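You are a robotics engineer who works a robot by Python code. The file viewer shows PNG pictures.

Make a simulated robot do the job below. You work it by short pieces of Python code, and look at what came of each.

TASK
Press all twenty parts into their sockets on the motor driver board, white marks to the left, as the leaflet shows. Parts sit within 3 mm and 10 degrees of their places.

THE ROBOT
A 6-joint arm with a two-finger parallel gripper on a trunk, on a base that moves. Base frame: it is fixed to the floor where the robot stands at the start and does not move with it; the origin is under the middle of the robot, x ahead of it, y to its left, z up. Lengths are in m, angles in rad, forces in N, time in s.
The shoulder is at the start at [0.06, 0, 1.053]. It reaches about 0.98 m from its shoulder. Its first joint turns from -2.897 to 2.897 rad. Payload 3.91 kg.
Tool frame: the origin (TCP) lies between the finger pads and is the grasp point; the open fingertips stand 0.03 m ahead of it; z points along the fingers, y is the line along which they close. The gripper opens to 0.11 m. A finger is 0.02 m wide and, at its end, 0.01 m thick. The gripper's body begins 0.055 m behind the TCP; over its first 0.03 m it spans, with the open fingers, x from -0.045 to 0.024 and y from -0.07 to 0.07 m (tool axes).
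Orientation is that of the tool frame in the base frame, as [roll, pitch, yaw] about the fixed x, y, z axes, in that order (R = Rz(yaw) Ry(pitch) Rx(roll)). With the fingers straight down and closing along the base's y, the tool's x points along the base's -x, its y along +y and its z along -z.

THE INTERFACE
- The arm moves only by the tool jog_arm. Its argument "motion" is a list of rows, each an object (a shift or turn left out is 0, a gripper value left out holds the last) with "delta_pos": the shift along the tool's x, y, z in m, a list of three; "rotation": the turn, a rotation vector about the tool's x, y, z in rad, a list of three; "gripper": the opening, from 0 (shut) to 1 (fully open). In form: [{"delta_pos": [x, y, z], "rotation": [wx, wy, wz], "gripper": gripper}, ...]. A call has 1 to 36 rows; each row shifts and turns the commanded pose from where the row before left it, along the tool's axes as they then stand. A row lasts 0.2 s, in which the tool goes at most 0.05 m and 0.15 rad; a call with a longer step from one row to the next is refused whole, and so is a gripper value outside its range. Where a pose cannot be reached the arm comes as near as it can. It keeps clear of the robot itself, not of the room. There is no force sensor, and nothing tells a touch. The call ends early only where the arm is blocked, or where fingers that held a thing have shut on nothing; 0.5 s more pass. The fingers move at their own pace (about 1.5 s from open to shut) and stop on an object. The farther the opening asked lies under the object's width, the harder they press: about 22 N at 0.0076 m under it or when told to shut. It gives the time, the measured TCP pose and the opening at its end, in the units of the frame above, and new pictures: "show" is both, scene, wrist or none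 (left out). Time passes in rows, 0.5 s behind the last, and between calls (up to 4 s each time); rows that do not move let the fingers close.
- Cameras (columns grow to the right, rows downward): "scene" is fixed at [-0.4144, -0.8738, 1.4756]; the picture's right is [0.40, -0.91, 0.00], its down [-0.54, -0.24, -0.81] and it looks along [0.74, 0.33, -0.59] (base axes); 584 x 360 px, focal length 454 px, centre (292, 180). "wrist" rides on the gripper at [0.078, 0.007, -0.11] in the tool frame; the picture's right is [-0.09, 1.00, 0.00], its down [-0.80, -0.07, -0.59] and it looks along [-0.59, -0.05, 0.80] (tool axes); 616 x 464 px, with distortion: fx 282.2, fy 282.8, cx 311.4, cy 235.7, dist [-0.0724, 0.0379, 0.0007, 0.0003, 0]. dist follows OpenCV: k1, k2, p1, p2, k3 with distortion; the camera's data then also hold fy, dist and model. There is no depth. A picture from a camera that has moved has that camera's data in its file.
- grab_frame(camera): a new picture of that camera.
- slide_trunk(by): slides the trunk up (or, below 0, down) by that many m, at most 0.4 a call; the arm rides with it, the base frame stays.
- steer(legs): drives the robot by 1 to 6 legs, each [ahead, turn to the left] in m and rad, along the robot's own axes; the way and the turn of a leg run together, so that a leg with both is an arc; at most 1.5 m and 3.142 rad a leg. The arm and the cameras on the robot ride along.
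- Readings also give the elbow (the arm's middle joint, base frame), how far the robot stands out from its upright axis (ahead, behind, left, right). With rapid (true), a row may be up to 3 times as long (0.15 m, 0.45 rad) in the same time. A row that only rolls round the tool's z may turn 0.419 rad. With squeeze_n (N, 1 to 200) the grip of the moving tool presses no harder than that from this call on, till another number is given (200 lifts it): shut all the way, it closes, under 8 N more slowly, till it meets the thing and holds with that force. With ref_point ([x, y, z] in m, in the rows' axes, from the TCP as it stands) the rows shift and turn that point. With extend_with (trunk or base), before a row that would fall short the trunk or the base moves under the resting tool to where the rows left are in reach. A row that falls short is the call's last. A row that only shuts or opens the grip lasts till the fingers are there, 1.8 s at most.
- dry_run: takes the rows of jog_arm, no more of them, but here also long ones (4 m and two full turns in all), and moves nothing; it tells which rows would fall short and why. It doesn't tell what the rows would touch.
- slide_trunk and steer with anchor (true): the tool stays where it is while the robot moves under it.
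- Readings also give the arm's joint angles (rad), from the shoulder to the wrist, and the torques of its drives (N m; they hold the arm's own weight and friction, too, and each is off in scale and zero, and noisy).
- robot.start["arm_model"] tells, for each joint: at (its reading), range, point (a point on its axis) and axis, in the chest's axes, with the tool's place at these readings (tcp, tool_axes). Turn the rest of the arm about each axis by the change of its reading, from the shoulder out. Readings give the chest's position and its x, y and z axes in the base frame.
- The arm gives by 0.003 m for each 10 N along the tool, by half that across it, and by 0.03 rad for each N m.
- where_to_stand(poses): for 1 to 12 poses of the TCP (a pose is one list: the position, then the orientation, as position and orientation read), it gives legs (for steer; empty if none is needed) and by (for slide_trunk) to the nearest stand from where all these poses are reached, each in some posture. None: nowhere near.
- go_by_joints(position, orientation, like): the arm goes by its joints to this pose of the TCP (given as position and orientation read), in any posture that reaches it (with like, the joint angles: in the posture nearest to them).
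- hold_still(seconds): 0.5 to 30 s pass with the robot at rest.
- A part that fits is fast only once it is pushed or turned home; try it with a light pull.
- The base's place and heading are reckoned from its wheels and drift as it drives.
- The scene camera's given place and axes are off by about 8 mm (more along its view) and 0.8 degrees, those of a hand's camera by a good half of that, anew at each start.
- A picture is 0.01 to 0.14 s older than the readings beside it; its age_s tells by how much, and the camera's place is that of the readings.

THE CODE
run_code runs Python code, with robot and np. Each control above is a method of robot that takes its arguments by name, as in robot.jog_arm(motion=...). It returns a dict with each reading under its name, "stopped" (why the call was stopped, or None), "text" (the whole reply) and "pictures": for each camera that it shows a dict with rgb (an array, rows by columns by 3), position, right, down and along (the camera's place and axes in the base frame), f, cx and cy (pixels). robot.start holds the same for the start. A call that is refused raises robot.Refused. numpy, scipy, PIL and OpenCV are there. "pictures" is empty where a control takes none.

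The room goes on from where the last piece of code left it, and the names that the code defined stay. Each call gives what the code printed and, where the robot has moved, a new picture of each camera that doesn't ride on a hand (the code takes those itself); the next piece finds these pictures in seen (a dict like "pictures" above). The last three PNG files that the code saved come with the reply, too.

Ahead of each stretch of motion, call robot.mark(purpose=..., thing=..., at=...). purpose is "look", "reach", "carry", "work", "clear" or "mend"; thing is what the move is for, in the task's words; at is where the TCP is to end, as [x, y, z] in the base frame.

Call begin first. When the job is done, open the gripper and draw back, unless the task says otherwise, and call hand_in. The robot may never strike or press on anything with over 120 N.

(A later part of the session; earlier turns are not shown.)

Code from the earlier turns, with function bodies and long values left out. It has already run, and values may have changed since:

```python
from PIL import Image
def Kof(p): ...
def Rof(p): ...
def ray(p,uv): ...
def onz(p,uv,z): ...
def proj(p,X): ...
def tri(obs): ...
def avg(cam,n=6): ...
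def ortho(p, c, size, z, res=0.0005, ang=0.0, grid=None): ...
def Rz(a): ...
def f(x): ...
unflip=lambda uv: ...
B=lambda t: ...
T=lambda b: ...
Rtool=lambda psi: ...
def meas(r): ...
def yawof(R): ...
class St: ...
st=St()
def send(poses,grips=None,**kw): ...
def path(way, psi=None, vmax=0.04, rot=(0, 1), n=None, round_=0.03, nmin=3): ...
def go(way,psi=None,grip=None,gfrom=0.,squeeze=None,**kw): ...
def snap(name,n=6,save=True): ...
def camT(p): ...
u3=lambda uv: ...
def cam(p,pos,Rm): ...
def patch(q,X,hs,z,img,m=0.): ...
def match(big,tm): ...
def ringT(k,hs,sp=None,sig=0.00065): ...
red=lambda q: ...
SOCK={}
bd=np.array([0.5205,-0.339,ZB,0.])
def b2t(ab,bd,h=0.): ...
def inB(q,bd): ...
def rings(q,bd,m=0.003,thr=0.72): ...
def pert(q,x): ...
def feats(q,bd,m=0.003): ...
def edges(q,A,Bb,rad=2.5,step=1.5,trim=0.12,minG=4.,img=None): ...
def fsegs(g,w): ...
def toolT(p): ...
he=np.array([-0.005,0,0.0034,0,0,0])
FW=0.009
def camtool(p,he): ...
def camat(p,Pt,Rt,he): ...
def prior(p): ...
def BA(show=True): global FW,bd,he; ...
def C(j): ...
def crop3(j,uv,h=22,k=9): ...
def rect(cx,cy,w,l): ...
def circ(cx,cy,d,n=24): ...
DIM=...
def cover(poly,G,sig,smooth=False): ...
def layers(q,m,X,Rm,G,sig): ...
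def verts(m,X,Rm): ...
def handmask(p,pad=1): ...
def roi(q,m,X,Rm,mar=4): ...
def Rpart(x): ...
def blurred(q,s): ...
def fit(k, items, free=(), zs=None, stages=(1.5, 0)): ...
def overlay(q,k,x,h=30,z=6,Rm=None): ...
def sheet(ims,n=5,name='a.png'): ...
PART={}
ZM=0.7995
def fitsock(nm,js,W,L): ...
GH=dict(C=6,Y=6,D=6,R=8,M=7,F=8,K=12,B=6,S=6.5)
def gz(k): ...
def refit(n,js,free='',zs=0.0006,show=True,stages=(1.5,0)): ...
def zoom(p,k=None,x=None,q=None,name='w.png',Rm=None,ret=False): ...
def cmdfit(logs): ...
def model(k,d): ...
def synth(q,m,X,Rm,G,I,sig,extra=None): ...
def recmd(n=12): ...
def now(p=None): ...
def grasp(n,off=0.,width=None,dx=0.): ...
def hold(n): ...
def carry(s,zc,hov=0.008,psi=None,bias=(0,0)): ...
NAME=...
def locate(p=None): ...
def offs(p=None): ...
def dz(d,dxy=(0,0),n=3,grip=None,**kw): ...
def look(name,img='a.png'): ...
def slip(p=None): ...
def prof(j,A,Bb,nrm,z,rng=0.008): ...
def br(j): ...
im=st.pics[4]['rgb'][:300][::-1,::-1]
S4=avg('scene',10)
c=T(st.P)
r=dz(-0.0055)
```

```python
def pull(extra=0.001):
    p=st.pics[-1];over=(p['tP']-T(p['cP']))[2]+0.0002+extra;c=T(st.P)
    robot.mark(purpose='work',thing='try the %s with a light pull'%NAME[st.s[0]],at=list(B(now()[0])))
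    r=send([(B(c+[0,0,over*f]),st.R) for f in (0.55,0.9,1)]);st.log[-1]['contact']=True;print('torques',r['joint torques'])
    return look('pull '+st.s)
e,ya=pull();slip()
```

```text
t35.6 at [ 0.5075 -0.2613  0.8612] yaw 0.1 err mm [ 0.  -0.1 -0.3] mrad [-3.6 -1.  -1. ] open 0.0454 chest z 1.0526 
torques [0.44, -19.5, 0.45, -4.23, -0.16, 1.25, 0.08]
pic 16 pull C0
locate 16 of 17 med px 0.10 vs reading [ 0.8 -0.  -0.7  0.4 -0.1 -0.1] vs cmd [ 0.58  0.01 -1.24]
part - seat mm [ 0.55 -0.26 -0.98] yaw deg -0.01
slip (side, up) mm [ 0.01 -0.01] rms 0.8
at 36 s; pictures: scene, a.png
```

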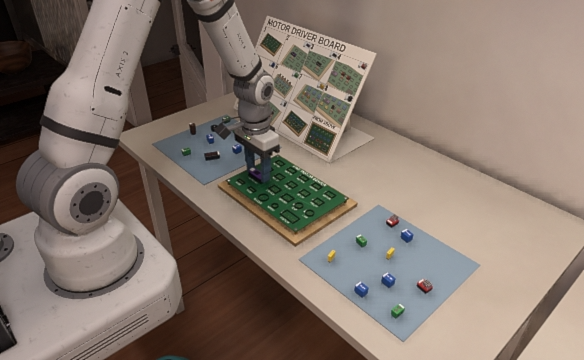

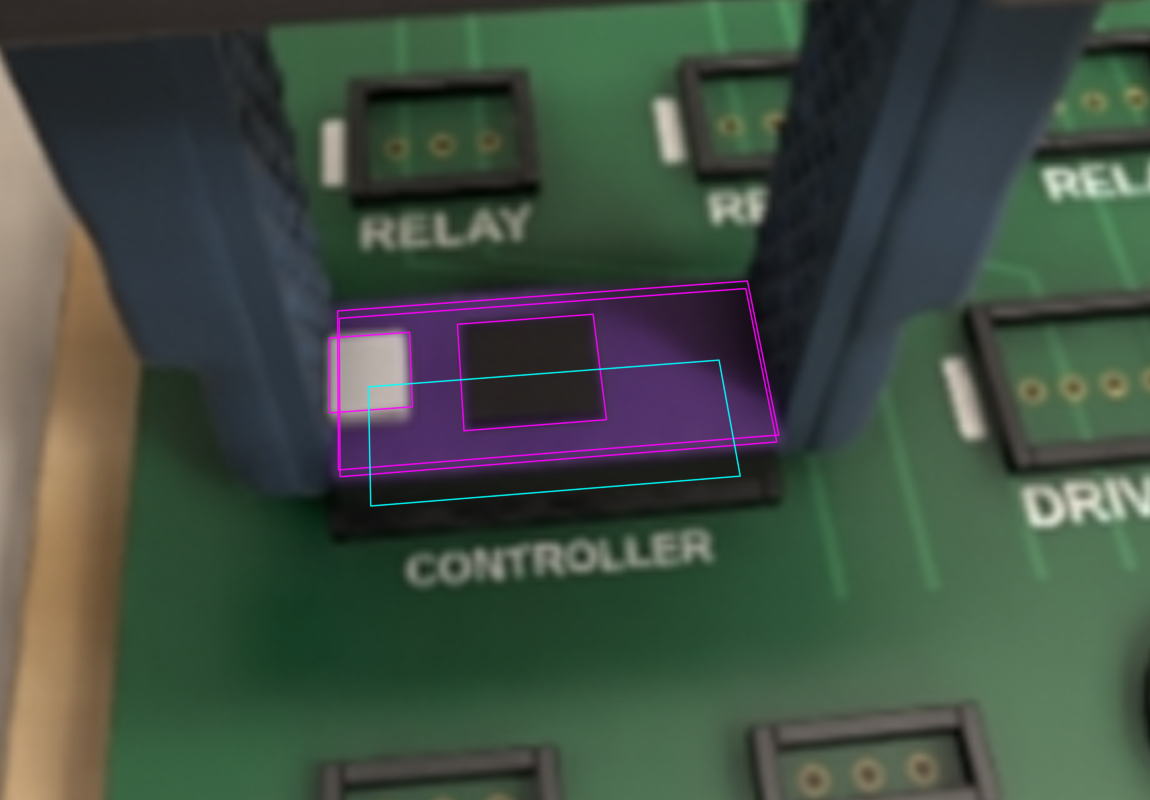

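```python
GH.update(Y=9,D=9,R=12,M=10.5,F=11.5,K=20,B=9,S=10.5)
def clear(z=0.888,gap=0.006):
    c=T(st.P);robot.mark(purpose='clear',thing=NAME[st.s[0]],at=list(B([c[0],c[1],z])))
    ps=[(st.P,st.R)]+path([[c[0],c[1],z]],n=2)
    r=send(ps,[max(st.last['opening']+gap,0.014)]+[None]*2);DONE[st.s]=st.hn;return r
DONE={}
def gw(n,off): d=DIM[n[0]];return (d['W'] if n[0] in'KBS' or abs(np.sin(off))>.5 else d['L'])/1000
def reach(n,offdeg=0,z=0.897,hov=None,psi=None):
    k=n[0];x=PART[n];off=np.deg2rad(offdeg);st.off=off;c=T(st.P)
    psi=(x[3]+off+np.pi)%(2*np.pi)-np.pi if psi is None else psi
    top=max(b for _,a,b in model(k,DIM[k]))/1000
    robot.mark(purpose='reach',thing=NAME[k],at=list(B([x[0],x[1],gz(k)])))
    d=x[:2]-c[:2];d/=np.linalg.norm(d)
    r=go([[*(c[:2]+d*0.015),max(z,c[2])],[x[0],x[1],z],[x[0],x[1],ZM+top+0.033+0.008]],psi,grip=gw(n,off)+0.014,rot=(0,0.9),round_=0.06)
    p=snap('over '+n);return p
clear()
p=snap('cleared C0',save=False);locate();zoom(p,name='b.png')
p=reach('Ya',90)
DIM['Y'].update(fi=1.8,fh=4,W=18.5,L=40,mw=16)
refit('Ya',[-1],zs=0.0001);zoom(p,'Y',PART['Ya'],name='a.png')
```

```text
t36.9 at [ 0.5058 -0.2621  0.888 ] yaw 0.1 err mm [-1.8 -1.   0. ] mrad [-3.6 -1.  -1. ] open 0.0514 chest z 1.0529 
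pic 17 cleared C0
locate 25 of 25 med px 0.14 vs reading [ 0.9 -0.5  0.3  0.4 -0.5 -0.8] vs cmd [-1.16 -1.32  0.65]
t38.9 at [ 0.491  -0.0859  0.8551] yaw -25.0 err mm [-2.3 -1.8  1.1] mrad [-1.  -0.7 -1.1] open 0.0313 chest z 1.053 
pic 18 over Ya
Ya [ 0.492  -0.0861  0.7995] -114.7 moved [-1.2 -2.  -0.1] {} 10.3 1
at 39 s; pictures: scene, b.png, w.png, a.png
```

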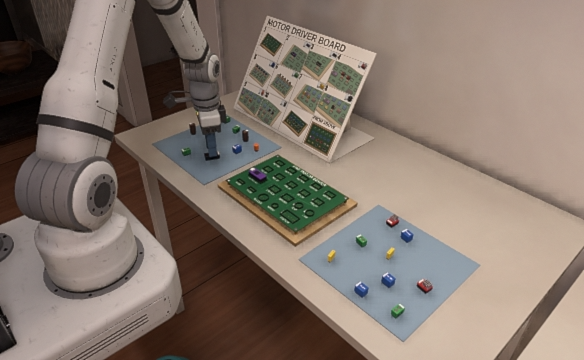

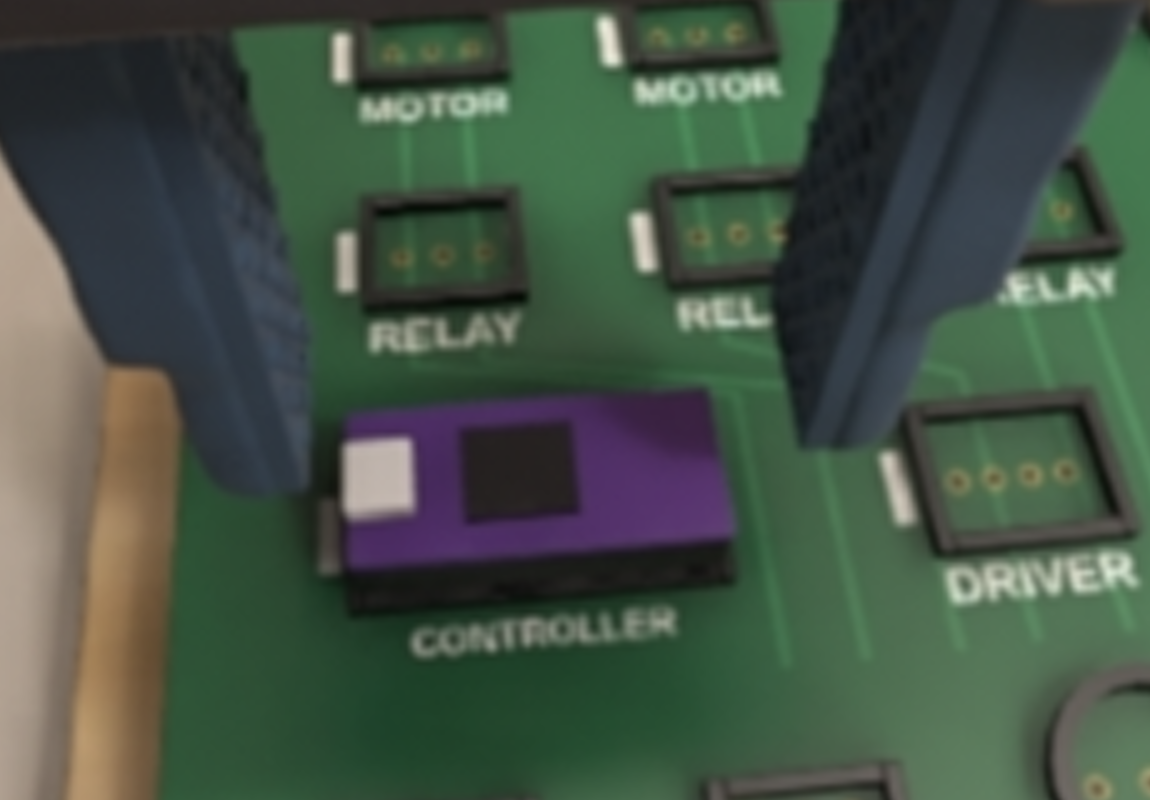

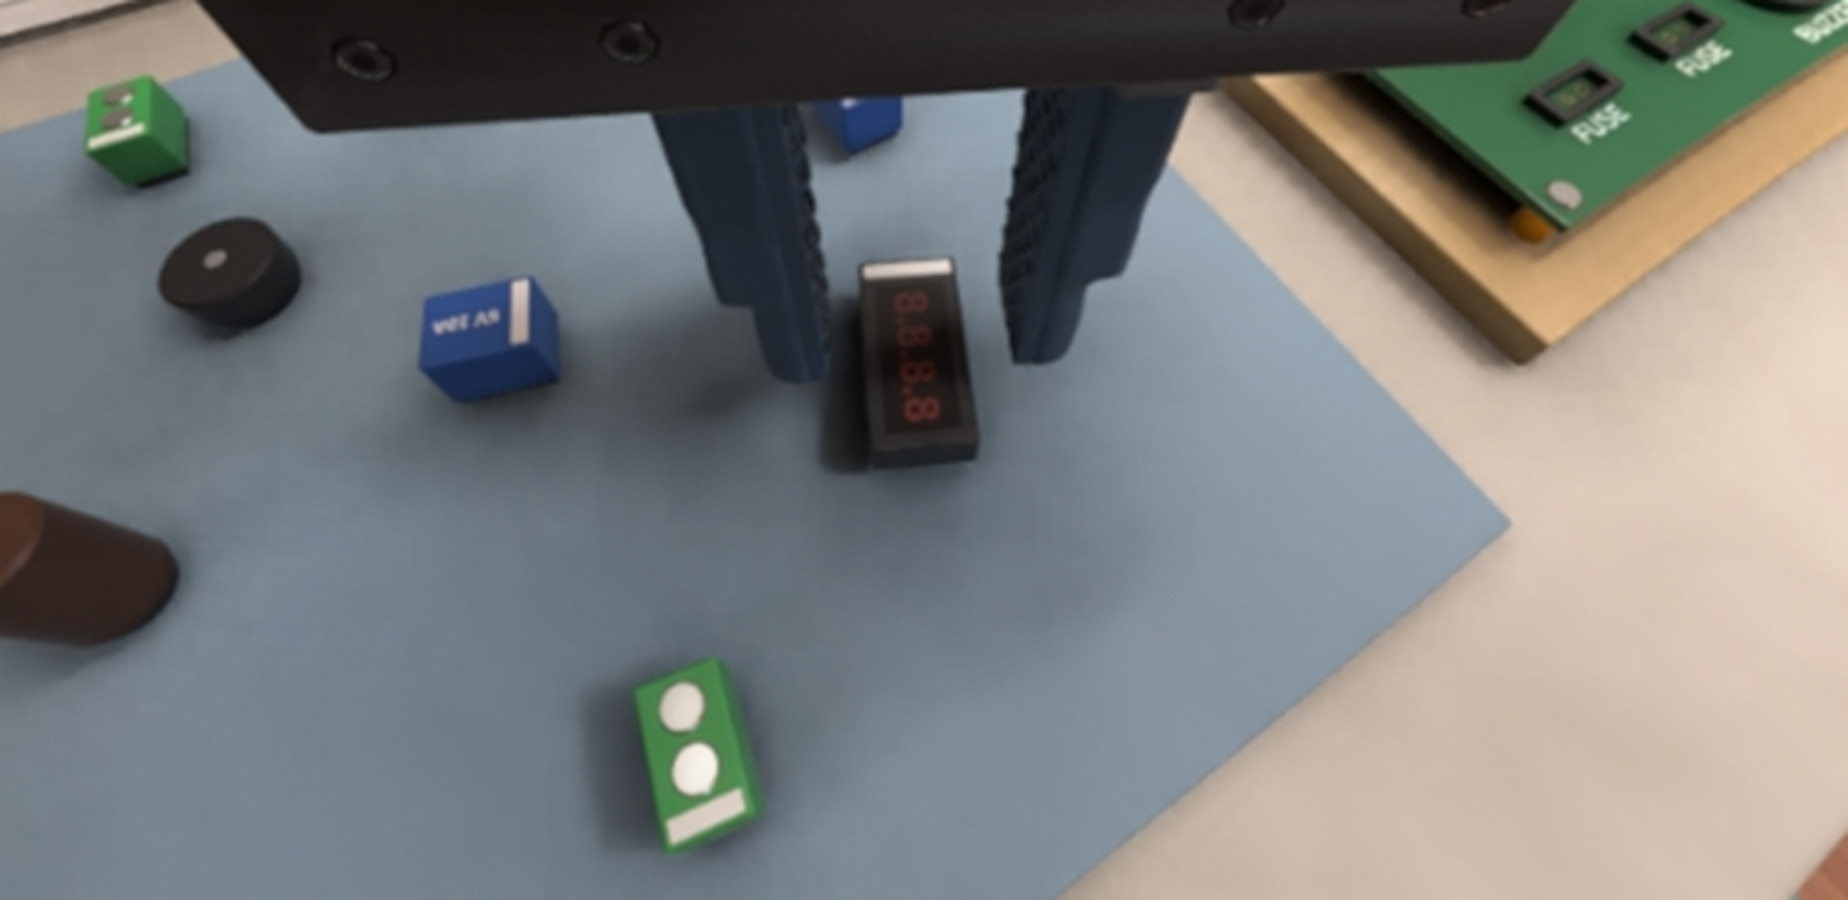

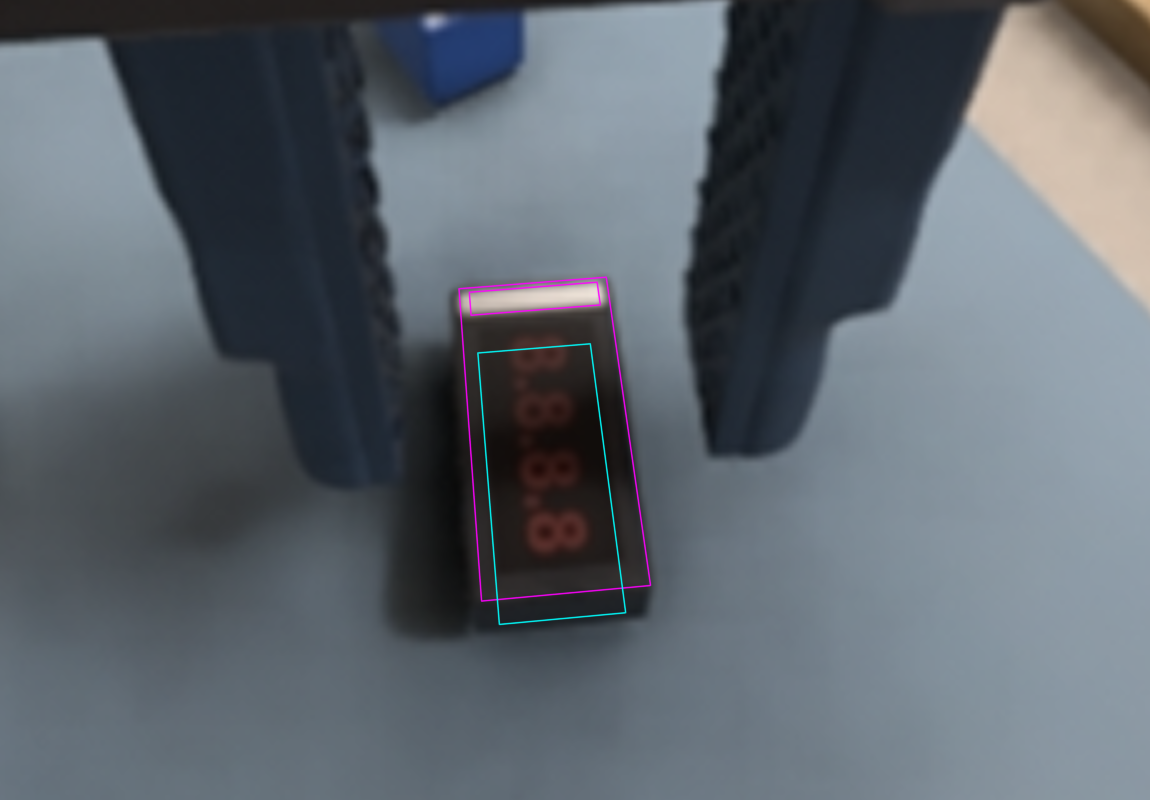

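```python
DIM['Y'].update(W=19.5,mw=18)
refit('Ya',[0,1,7,17,18],'W L H my ml mw',zs=0.0001,stages=(0,))
refit('Ya',[18],'W L my ml mw',zs=0.0001,stages=(0,))
r=grasp('Ya',st.off,gw('Ya',st.off))
p=snap('grip Ya',save=False); refit('Ya',[-1],zs=0.0001,stages=(0,)); zoom(p,'Y',PART['Ya']);hold('Ya')
```

```text
Ya [ 0.492  -0.0853  0.7997] -114.6 moved [-0.1  0.8  0.2] {'W': 19.36, 'L': 39.89, 'H': 13.87, 'my': 17.54, 'ml': 3.24, 'mw': 18.29} 8.8 4
Ya [ 0.4918 -0.0857  0.7995] -114.9 moved [-0.1 -0.4 -0.2] {'W': 19.18, 'L': 40.34, 'my': 17.65, 'ml': 3.53, 'mw': 18.01} 9.8 1
t40.7 at [ 0.4925 -0.0849  0.8386] yaw -24.7 err mm [-1.  -0.8  0.1] mrad [-1.9 -0.2  1.3] open 0.019 chest z 1.053 
pic 19 grip Ya
Ya [ 0.4911 -0.0844  0.7995] -115.2 moved [-0.7  1.3 -0. ] {} 8.9 1
in hand [ 0.78 -0.08 39.12] -90.45
at 41 s; pictures: scene, w.png
```

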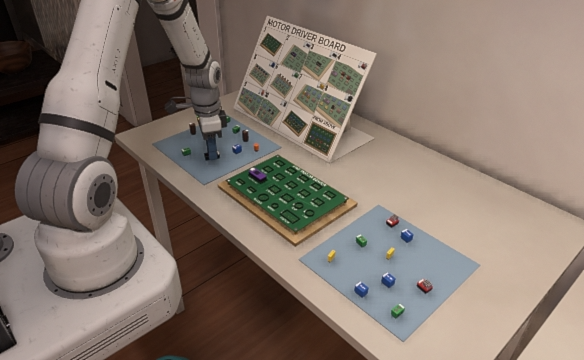

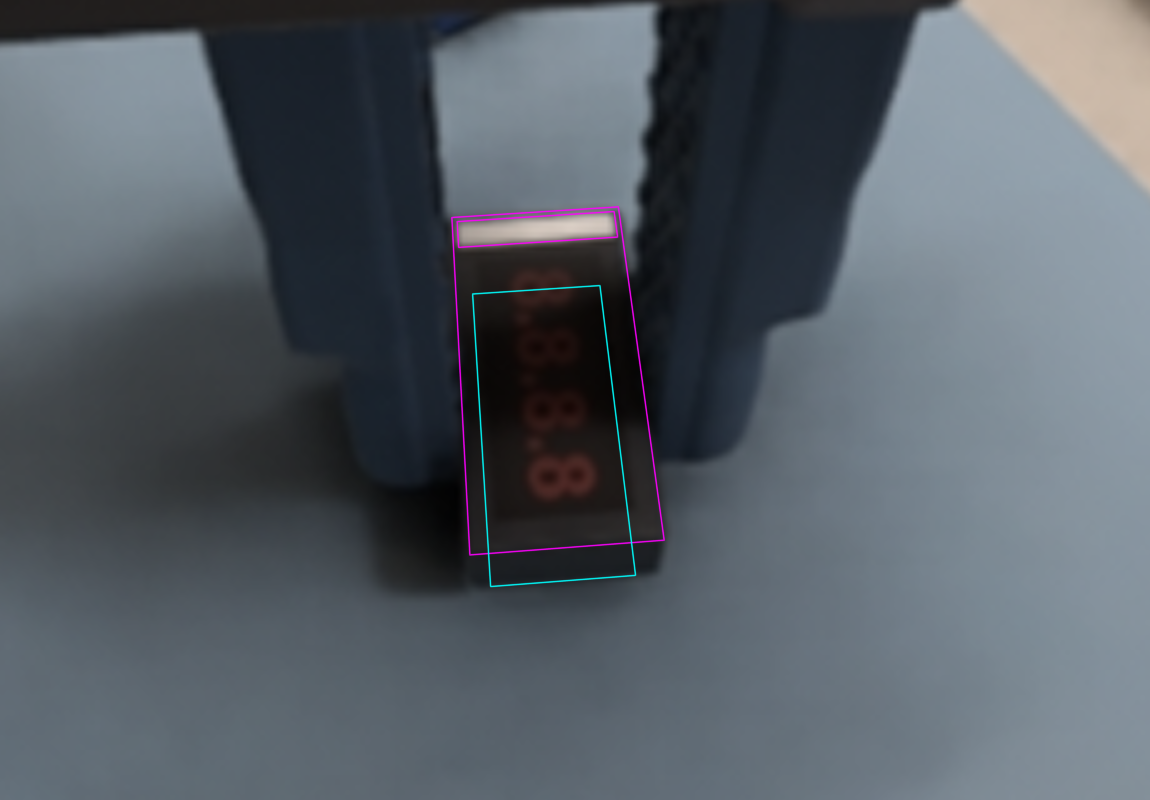

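```python
r=carry('Y0',0.858)
p=snap('over Y0');locate();e,ya,X,Rm=offs();zoom(p,'Y',X,Rm=Rm,name='a.png');slip();print(r['joint torques'])
```

```text
t45.5 at [ 0.4663 -0.4219  0.8686] yaw 90.4 err mm [ 0.2 -1.5 -0.7] mrad [-1.  -5.6 -0.7] open 0.019 chest z 1.0529 
pic 20 over Y0
locate 12 of 12 med px 0.12 vs reading [ 0.3 -0.   0.3  0.1 -0.9 -1. ] vs cmd [ 0.73 -1.58 -0.33]
part - seat mm [ 0.95 -1.63  7.67] yaw deg -0.14
slip (side, up) mm [0.14 0.29] rms 11.8
[-0.36, -15.93, 0.75, -5.9, 0.12, 0.03, 0.1]
at 46 s; pictures: scene, w.png, a.png
```

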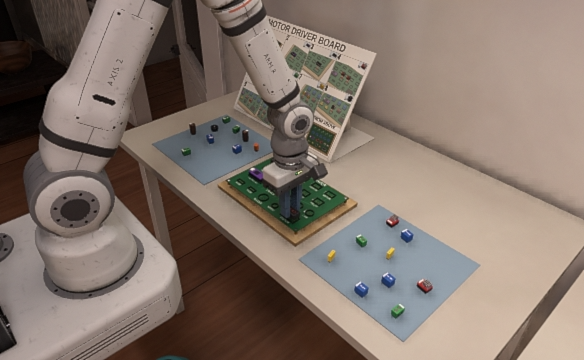

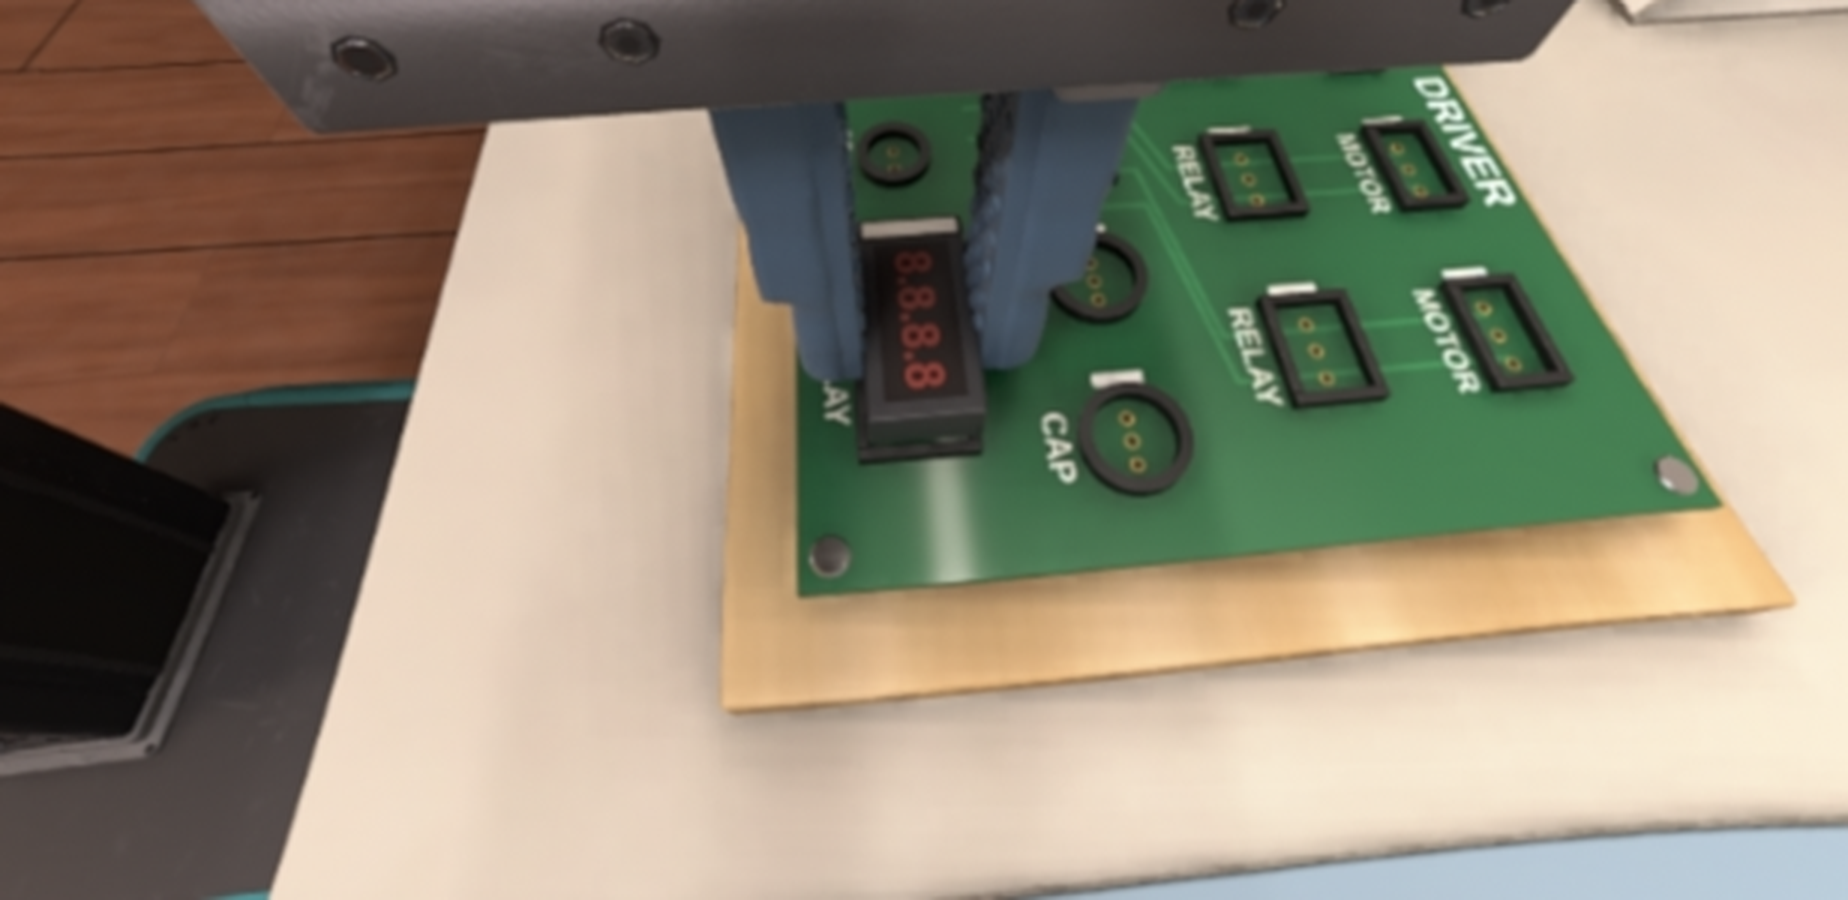

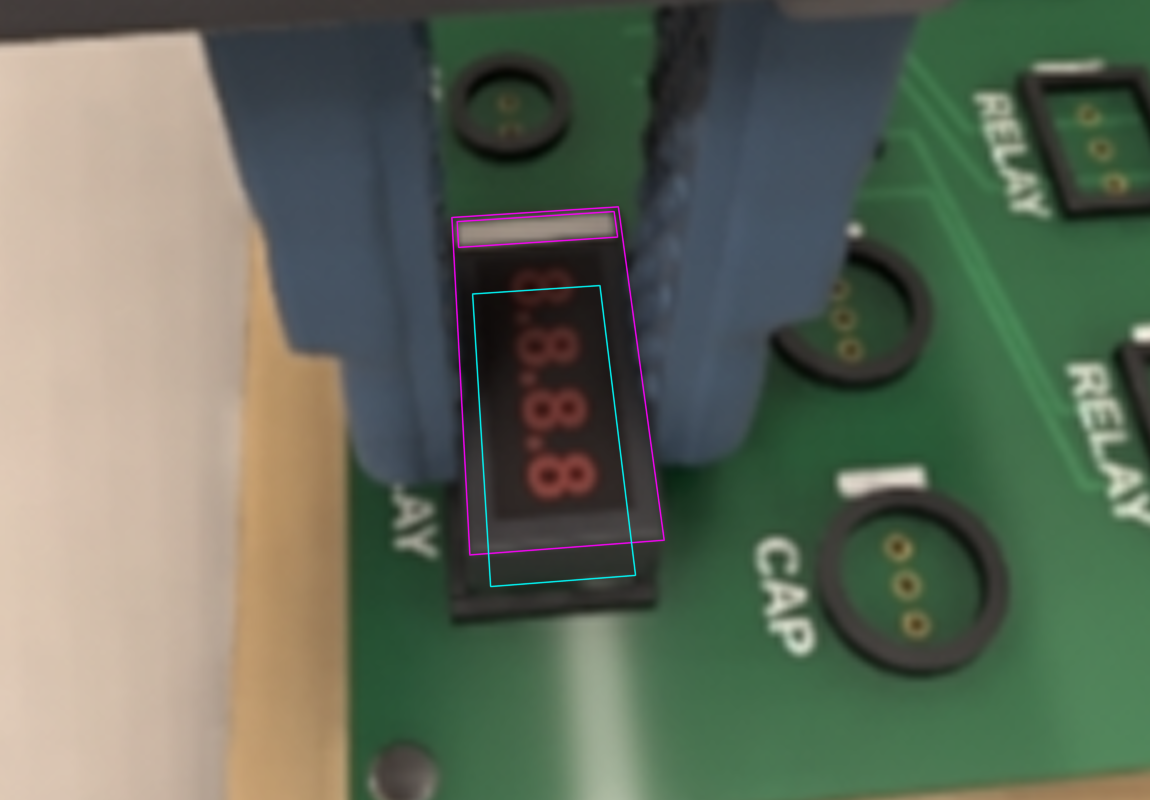

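```python
SEAT=-0.001
def press(over=0.0045):
    e,ya,X,Rm=offs();assert np.linalg.norm(e[:2])<0.004 and 0.005<e[2]<0.011,e
    if st.s[0] in'BS' or abs(ya)<0.006: ya=0
    assert abs(ya)<0.06
    robot.mark(purpose='work',thing='press the %s into its socket'%NAME[st.s[0]],at=list(B(now()[0]-e+[0,0,SEAT])))
    c=T(st.P);h=e[2];Rn=Rz(-ya)@st.R;st.psi-=ya
    ps=[(B(c+[-e[0]*f,-e[1]*f,z-h]),Rn) for f,z in [(0.85,h-0.0015),(1,0.0042),(1,0.0008),(1,SEAT-over/2),(1,SEAT-over)]]
    r=send(ps);st.log[-1]['contact']=True;print('torques',r['joint torques'])
    o=look('press '+st.s);slip();return o
e,ya=press()
```

```text
part - seat mm [ 0.95 -1.63  7.67] yaw deg -0.14
t46.9 at [ 0.4646 -0.4194  0.8608] yaw 90.3 err mm [-0.5 -0.5  4.7] mrad [-1.  -5.6 -2.7] open 0.019 chest z 1.0521 
torques [-0.49, -8.94, 0.66, -2.17, 0.15, 0.21, -0.02]
pic 21 press Y0
locate 12 of 12 med px 0.08 vs reading [ 0.2 -0.   0.8 -0.4 -1.1 -0.4] vs cmd [ 0.75 -1.27  4.86]
part - seat mm [ 0.04  0.28 -0.31] yaw deg -0.22
slip (side, up) mm [0.12 0.29] rms 11.9
at 47 s; pictures: scene, a.png
```

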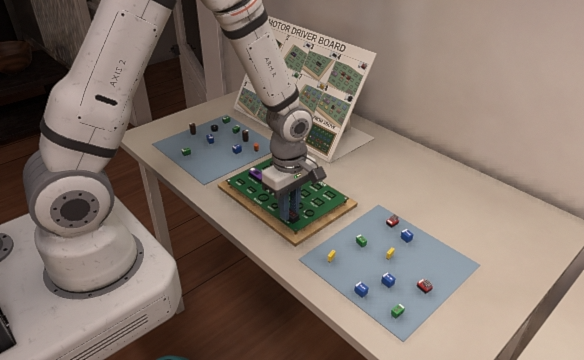

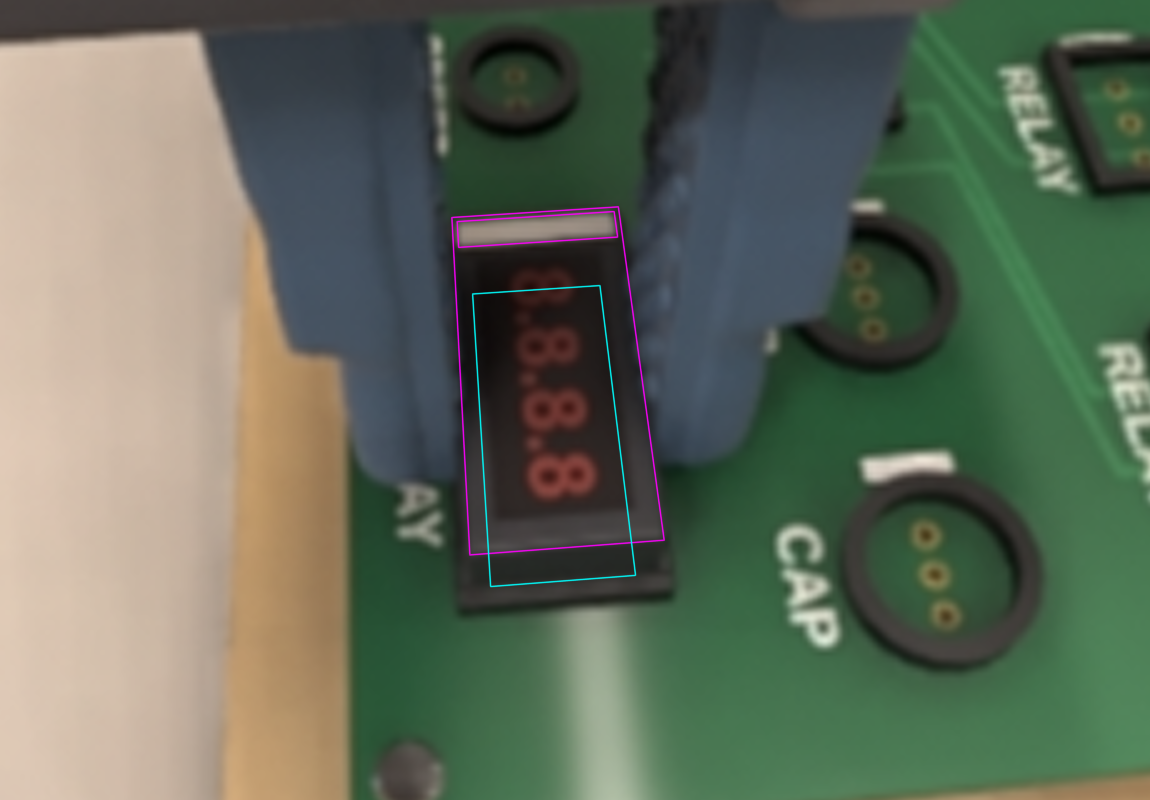

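```python
e,ya=pull();slip()
```

```text
t47.6 at [ 0.4646 -0.4194  0.8608] yaw 90.3 err mm [-0.5 -0.5 -1.4] mrad [-1.  -3.6 -2.7] open 0.019 chest z 1.0522 
torques [-0.92, -17.18, 0.62, -5.28, 0.04, 0.7, 0.09]
pic 22 pull Y0
locate 12 of 12 med px 0.08 vs reading [ 0.2 -0.1  0.8 -0.5 -2.3 -0.2] vs cmd [ 0.74 -1.3  -1.13]
part - seat mm [ 0.03  0.26 -0.24] yaw deg -0.21
slip (side, up) mm [0.11 0.29] rms 11.9
at 48 s; pictures: scene, a.png
```

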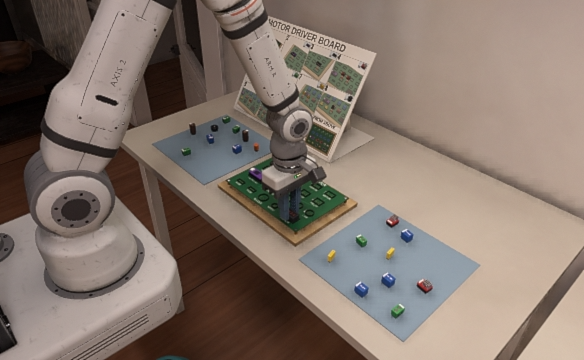

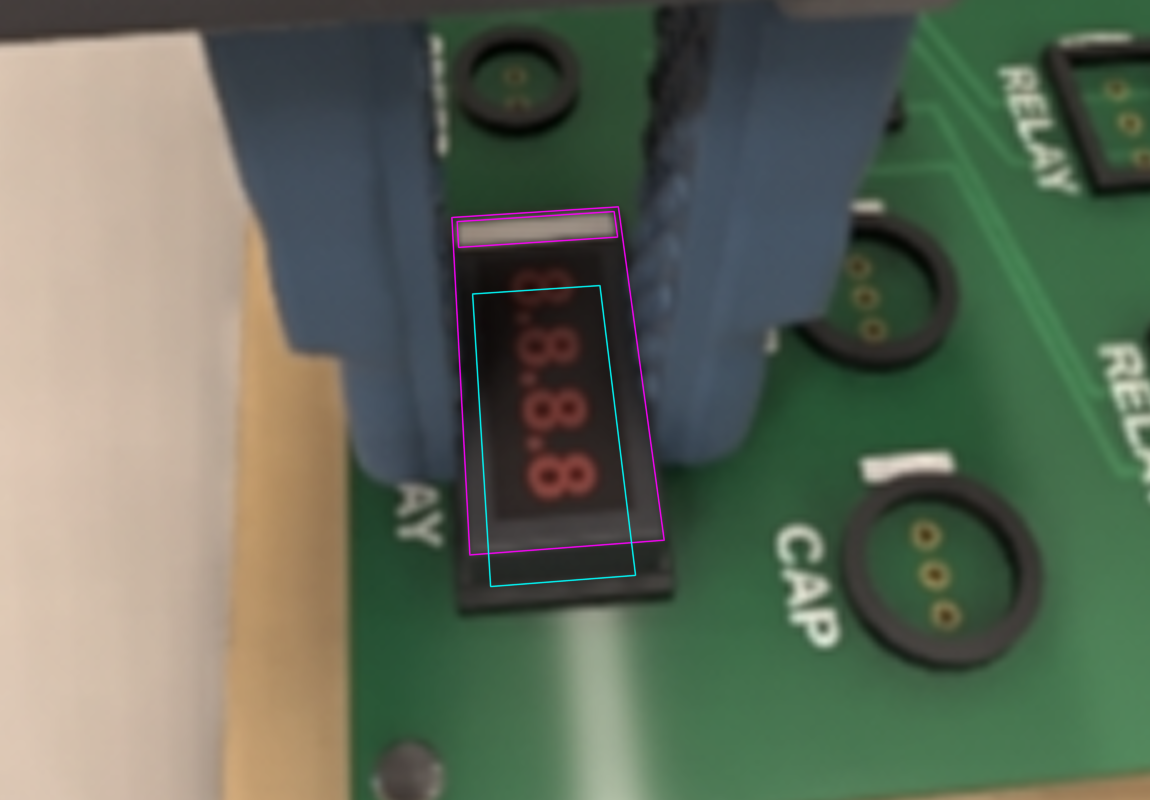

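```python
clear()
p=snap('cleared Y0',save=False);locate();zoom(p,name='b.png')
for q in st.pics:
    if q['name'].startswith(('pull','press C0')): q.pop('obs',None)
BA();recmd()
p=reach('Da',0)
refit('Da',[-1],zs=0.0001);zoom(p,'D',PART['Da'],name='a.png')
```

```text
t48.9 at [ 0.4638 -0.4191  0.8884] yaw 90.3 err mm [-1.4 -0.3  0.4] mrad [-1.  -3.6 -2.7] open 0.0249 chest z 1.0525 
pic 23 cleared Y0
locate 13 of 13 med px 0.09 vs reading [ 0.9  0.5 -0.3 -0.7 -1.2 -0.5] vs cmd [-0.06 -0.14  0.26]
he [-4.0744  0.9354  2.9147  2.7868 -6.1544  0.4897] +- [0.1624 0.1712 0.2856 0.65   0.7714 1.1947]
bd [ 525.9213 -339.0728  821.8916    0.8745] +- [0.1811 0.1786 0.3211 1.1808] fw 0.008375556439280698 rms 0.7432857993709535
0 stand [-0.2  0.2  0.3  1.3 -0.1  0.1] vs cmd [-1.2 -1.   0.1] [ 0.9 -2.2  2.6]
1 board [-1.2 -0.7 -0.1 -0.1 -0.5 -0.7] vs cmd [-1.3 -0.4 -0. ] [ 0.1 -1.4 -1.4]
2 board right [-0.1 -0.6  0.  -1.3 -0.5 -0.9] vs cmd [ 1.6 -0.4  0.2] [-1.  -1.4 -1.9]
3 mat right [-0.3  0.  -0.  -0.6  0.9 -0.3] vs cmd [-0.3 -1.6 -0.4] [ 0.7 -0.1 -1.6]
7 over C0 [-0.1  0.5  0.2 -0.   0.2  2.1] vs cmd [-0.8  0.3 -0.2] [-1.7  1.5 -0.9]
8 in C0 [-0.2  0.5 -0.7  0.9  0.2  1.8] vs cmd [-1.  -0.1  2. ] [ 0.3 -0.3 -1.3]
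14 regrip C0 [ 0.5 -0.4  0.  -0.2 -0.1  1. ] vs cmd [ 0.3  0.4 -0.8] [-2.2  0.3 -1.3]
17 cleared C0 [ 0.6 -0.4  0.   0.6 -0.7 -0.4] vs cmd [-1.4 -1.2  0.4] [-2.  -2.  -1.6]
20 over Y0 [ 0.1  0.1  0.   0.1 -0.4 -0.5] vs cmd [ 0.5 -1.5 -0.6] [-1.1 -5.2 -2. ]
21 press Y0 [-0.   0.1  0.5 -0.1 -0.9 -0.1] vs cmd [ 0.5 -1.2  4.6] [-1.6 -6.1 -3.6]
23 cleared Y0 [ 0.7  0.5 -0.4 -0.4 -0.4  0. ] vs cmd [-0.3 -0.1  0.2] [-1.3 -4.4 -2.7]
recmd [-0.7 -0.3 -0.1 -0.4 -0.8  1.5]
t51.4 at [ 0.6358 -0.5754  0.8617] yaw 83.1 err mm [ 0.8 -1.4  0.1] mrad [ 1.4  3.4 -0.2] open 0.0367 chest z 1.0525 
pic 24 over Da
Da [ 0.6341 -0.5726  0.7995] 84.7 moved [-0.9  1.3  0. ] {} 14.2 1
at 51 s; pictures: scene, b.png, w.png, a.png
```

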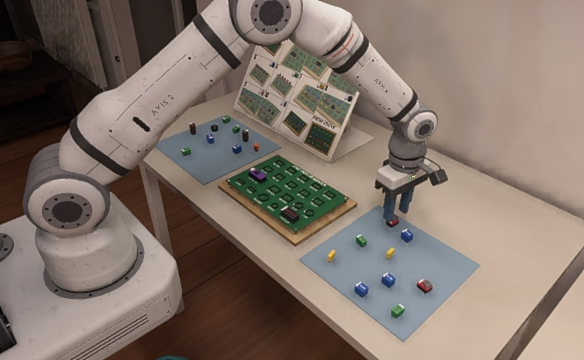

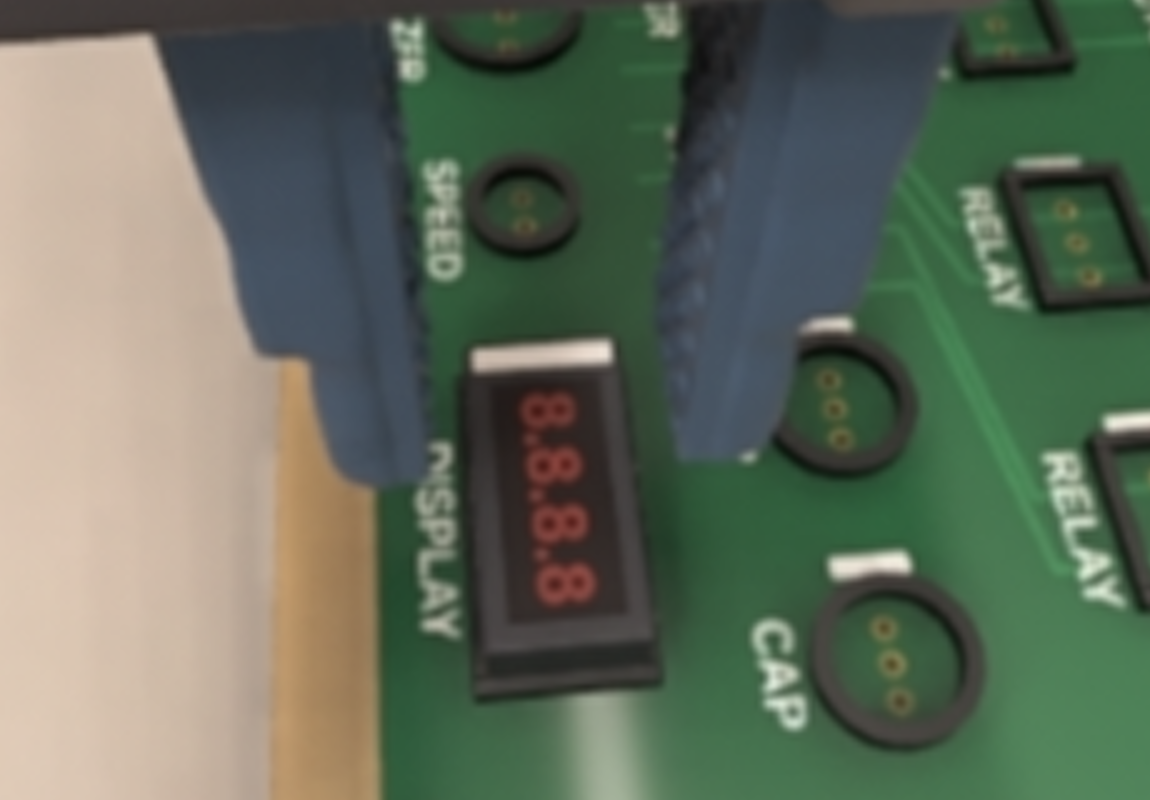

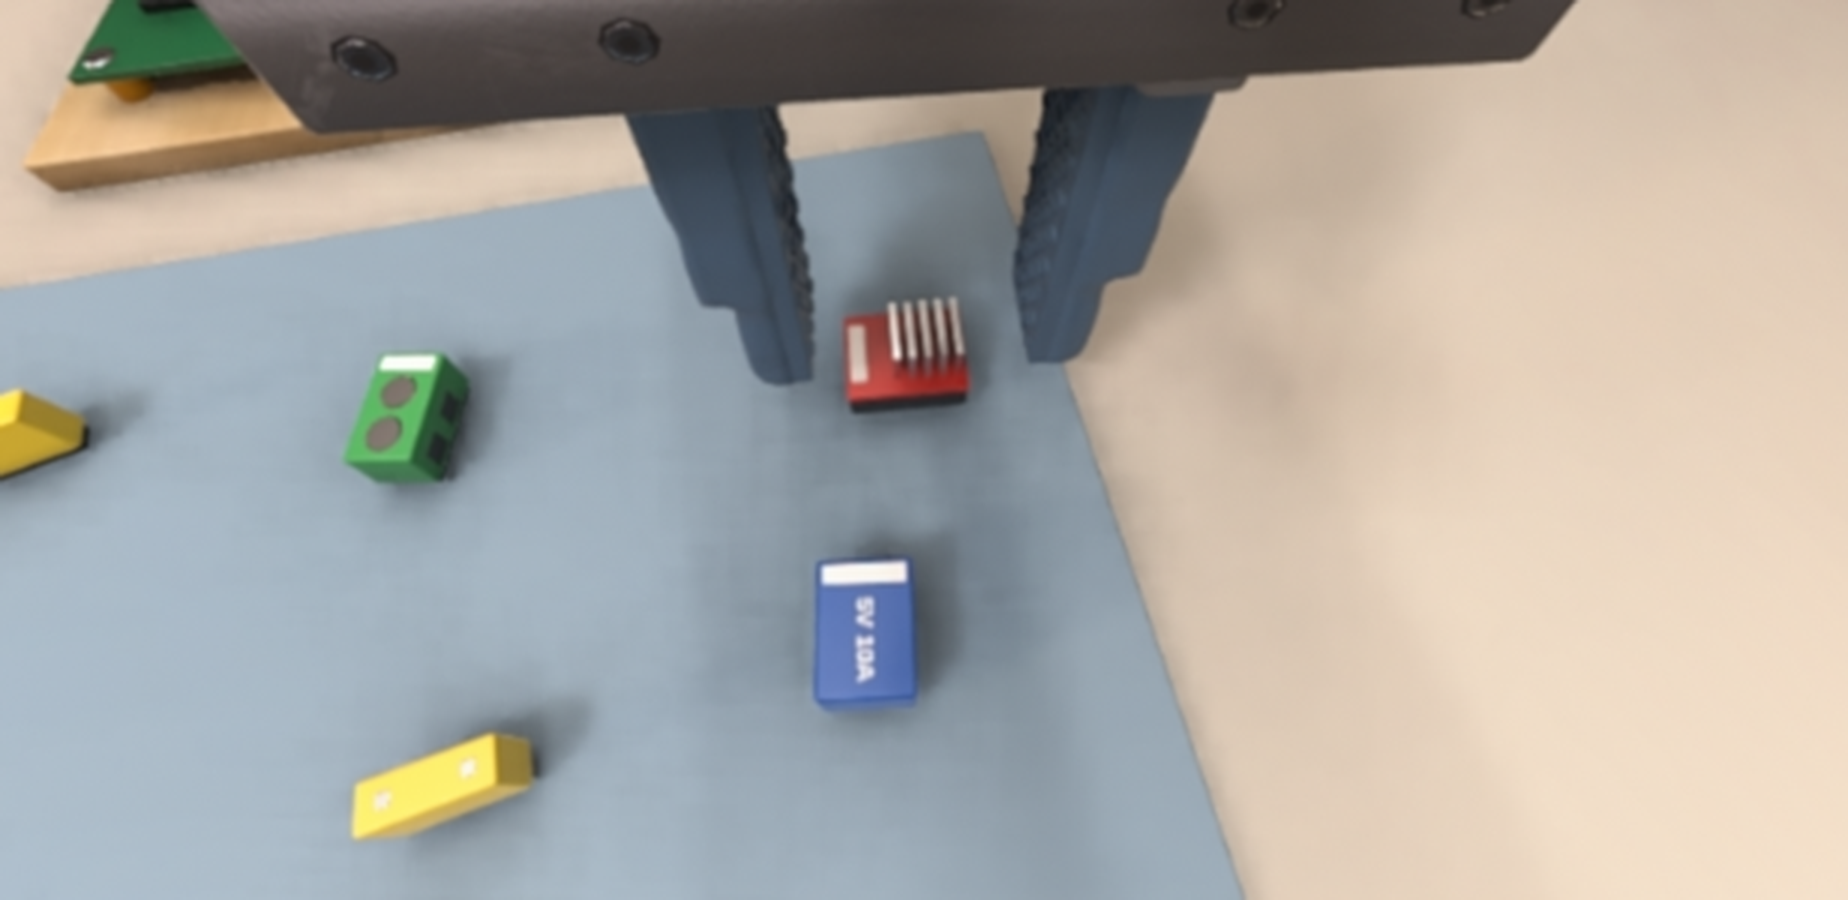

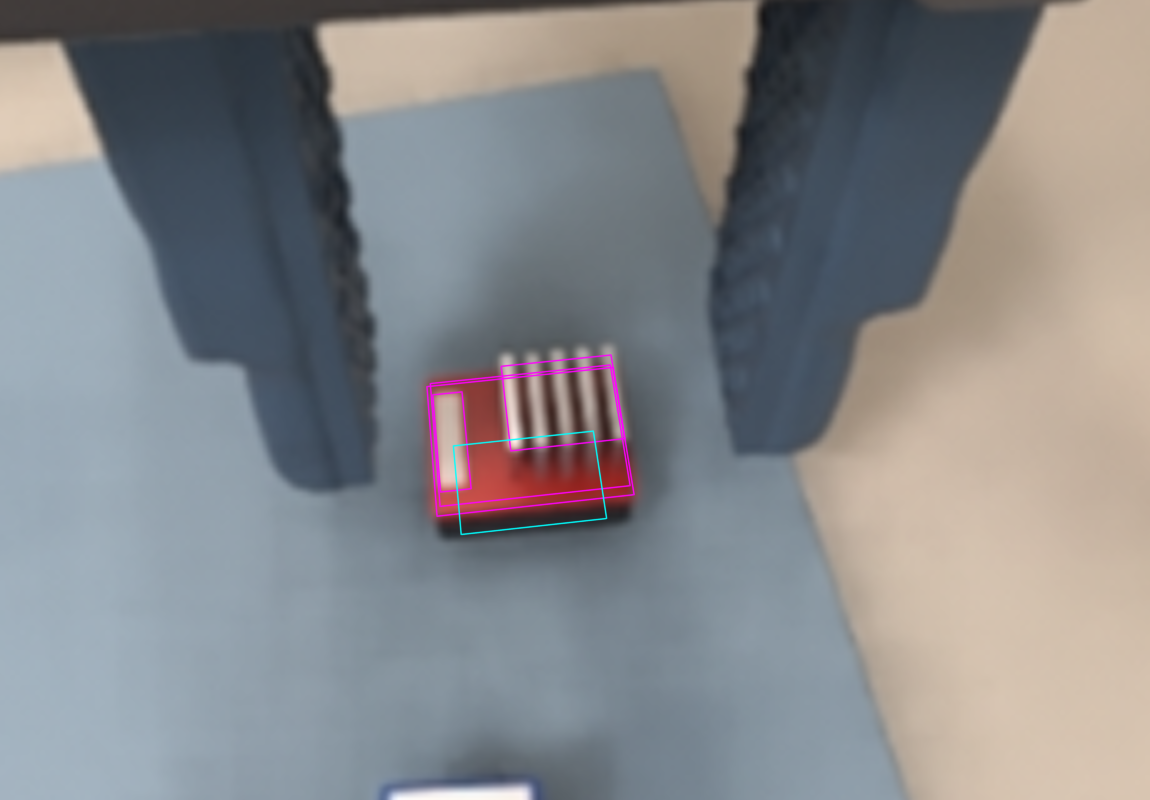

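```python
_model2=model
def model(k,d):
    m=_model2(k,d)
    if k=='D': m=m[:-1]+[(rect(0,d['hy']+i*d['fp'],d['hw'],d['ft']),d['H'],d['H']+d['hh']) for i in(-2,-1,0,1,2)]
    return m
DIM['D'].update(fp=3.0,ft=1.3,hw=12,W=17.3,L=23.3,bi=0.1)
xs,dd,rms,nv=fit('D',[(PART['Da'],[C(24)]),(PART['Db']+[.0008,.001,0,0],[C(5)]),(PART['Db']+[.0008,.001,0,0],[C(6)])],'W L my ml mw hy fp ft hw hh'.split(),zs=(ZM,0.0002),stages=(0,0));DIM['D'].update(dd);print(xs,dd,rms)
refit('Da',[24],zs=0.0001,stages=(0,));PART['Db']=xs[1]
sheet([overlay(C(j),'D',x,h=40,z=7) for j,x in zip((24,5,6),xs)],3)
r=grasp('Da',st.off,gw('Da',st.off))
p=snap('grip Da',save=False); refit('Da',[-1],zs=0.0001,stages=(1,0)); zoom(p,'D',PART['Da']);hold('Da')
```

```text
[array([ 0.6345, -0.5728,  0.7997,  1.4694]), array([ 0.5317, -0.7256,  0.7994, -0.1359]), array([ 0.533 , -0.7262,  0.7994, -0.1316])] {'W': 17.1, 'L': 23.67, 'my': 8.71, 'ml': 3.31, 'mw': 12.54, 'hy': -3.41, 'fp': 2.98, 'ft': 1.48, 'hw': 12.09, 'hh': 8.25} 11.552748163823692
Da [ 0.6345 -0.5728  0.7996] 84.2 moved [ 0.5 -0.1  0. ] {} 12.0 1
t53.2 at [ 0.6336 -0.5722  0.838 ] yaw 83.9 err mm [-0.1 -1.4 -0.5] mrad [ 1.3  2.5 -4.5] open 0.0233 chest z 1.0526 
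pic 25 grip Da
Da [ 0.6342 -0.5745  0.7995] 83.3 moved [-0.3 -1.7 -0. ] {} 10.1 1
in hand [ 2.83 -0.29 38.78] -0.55
at 53 s; pictures: scene, a.png, w.png
```

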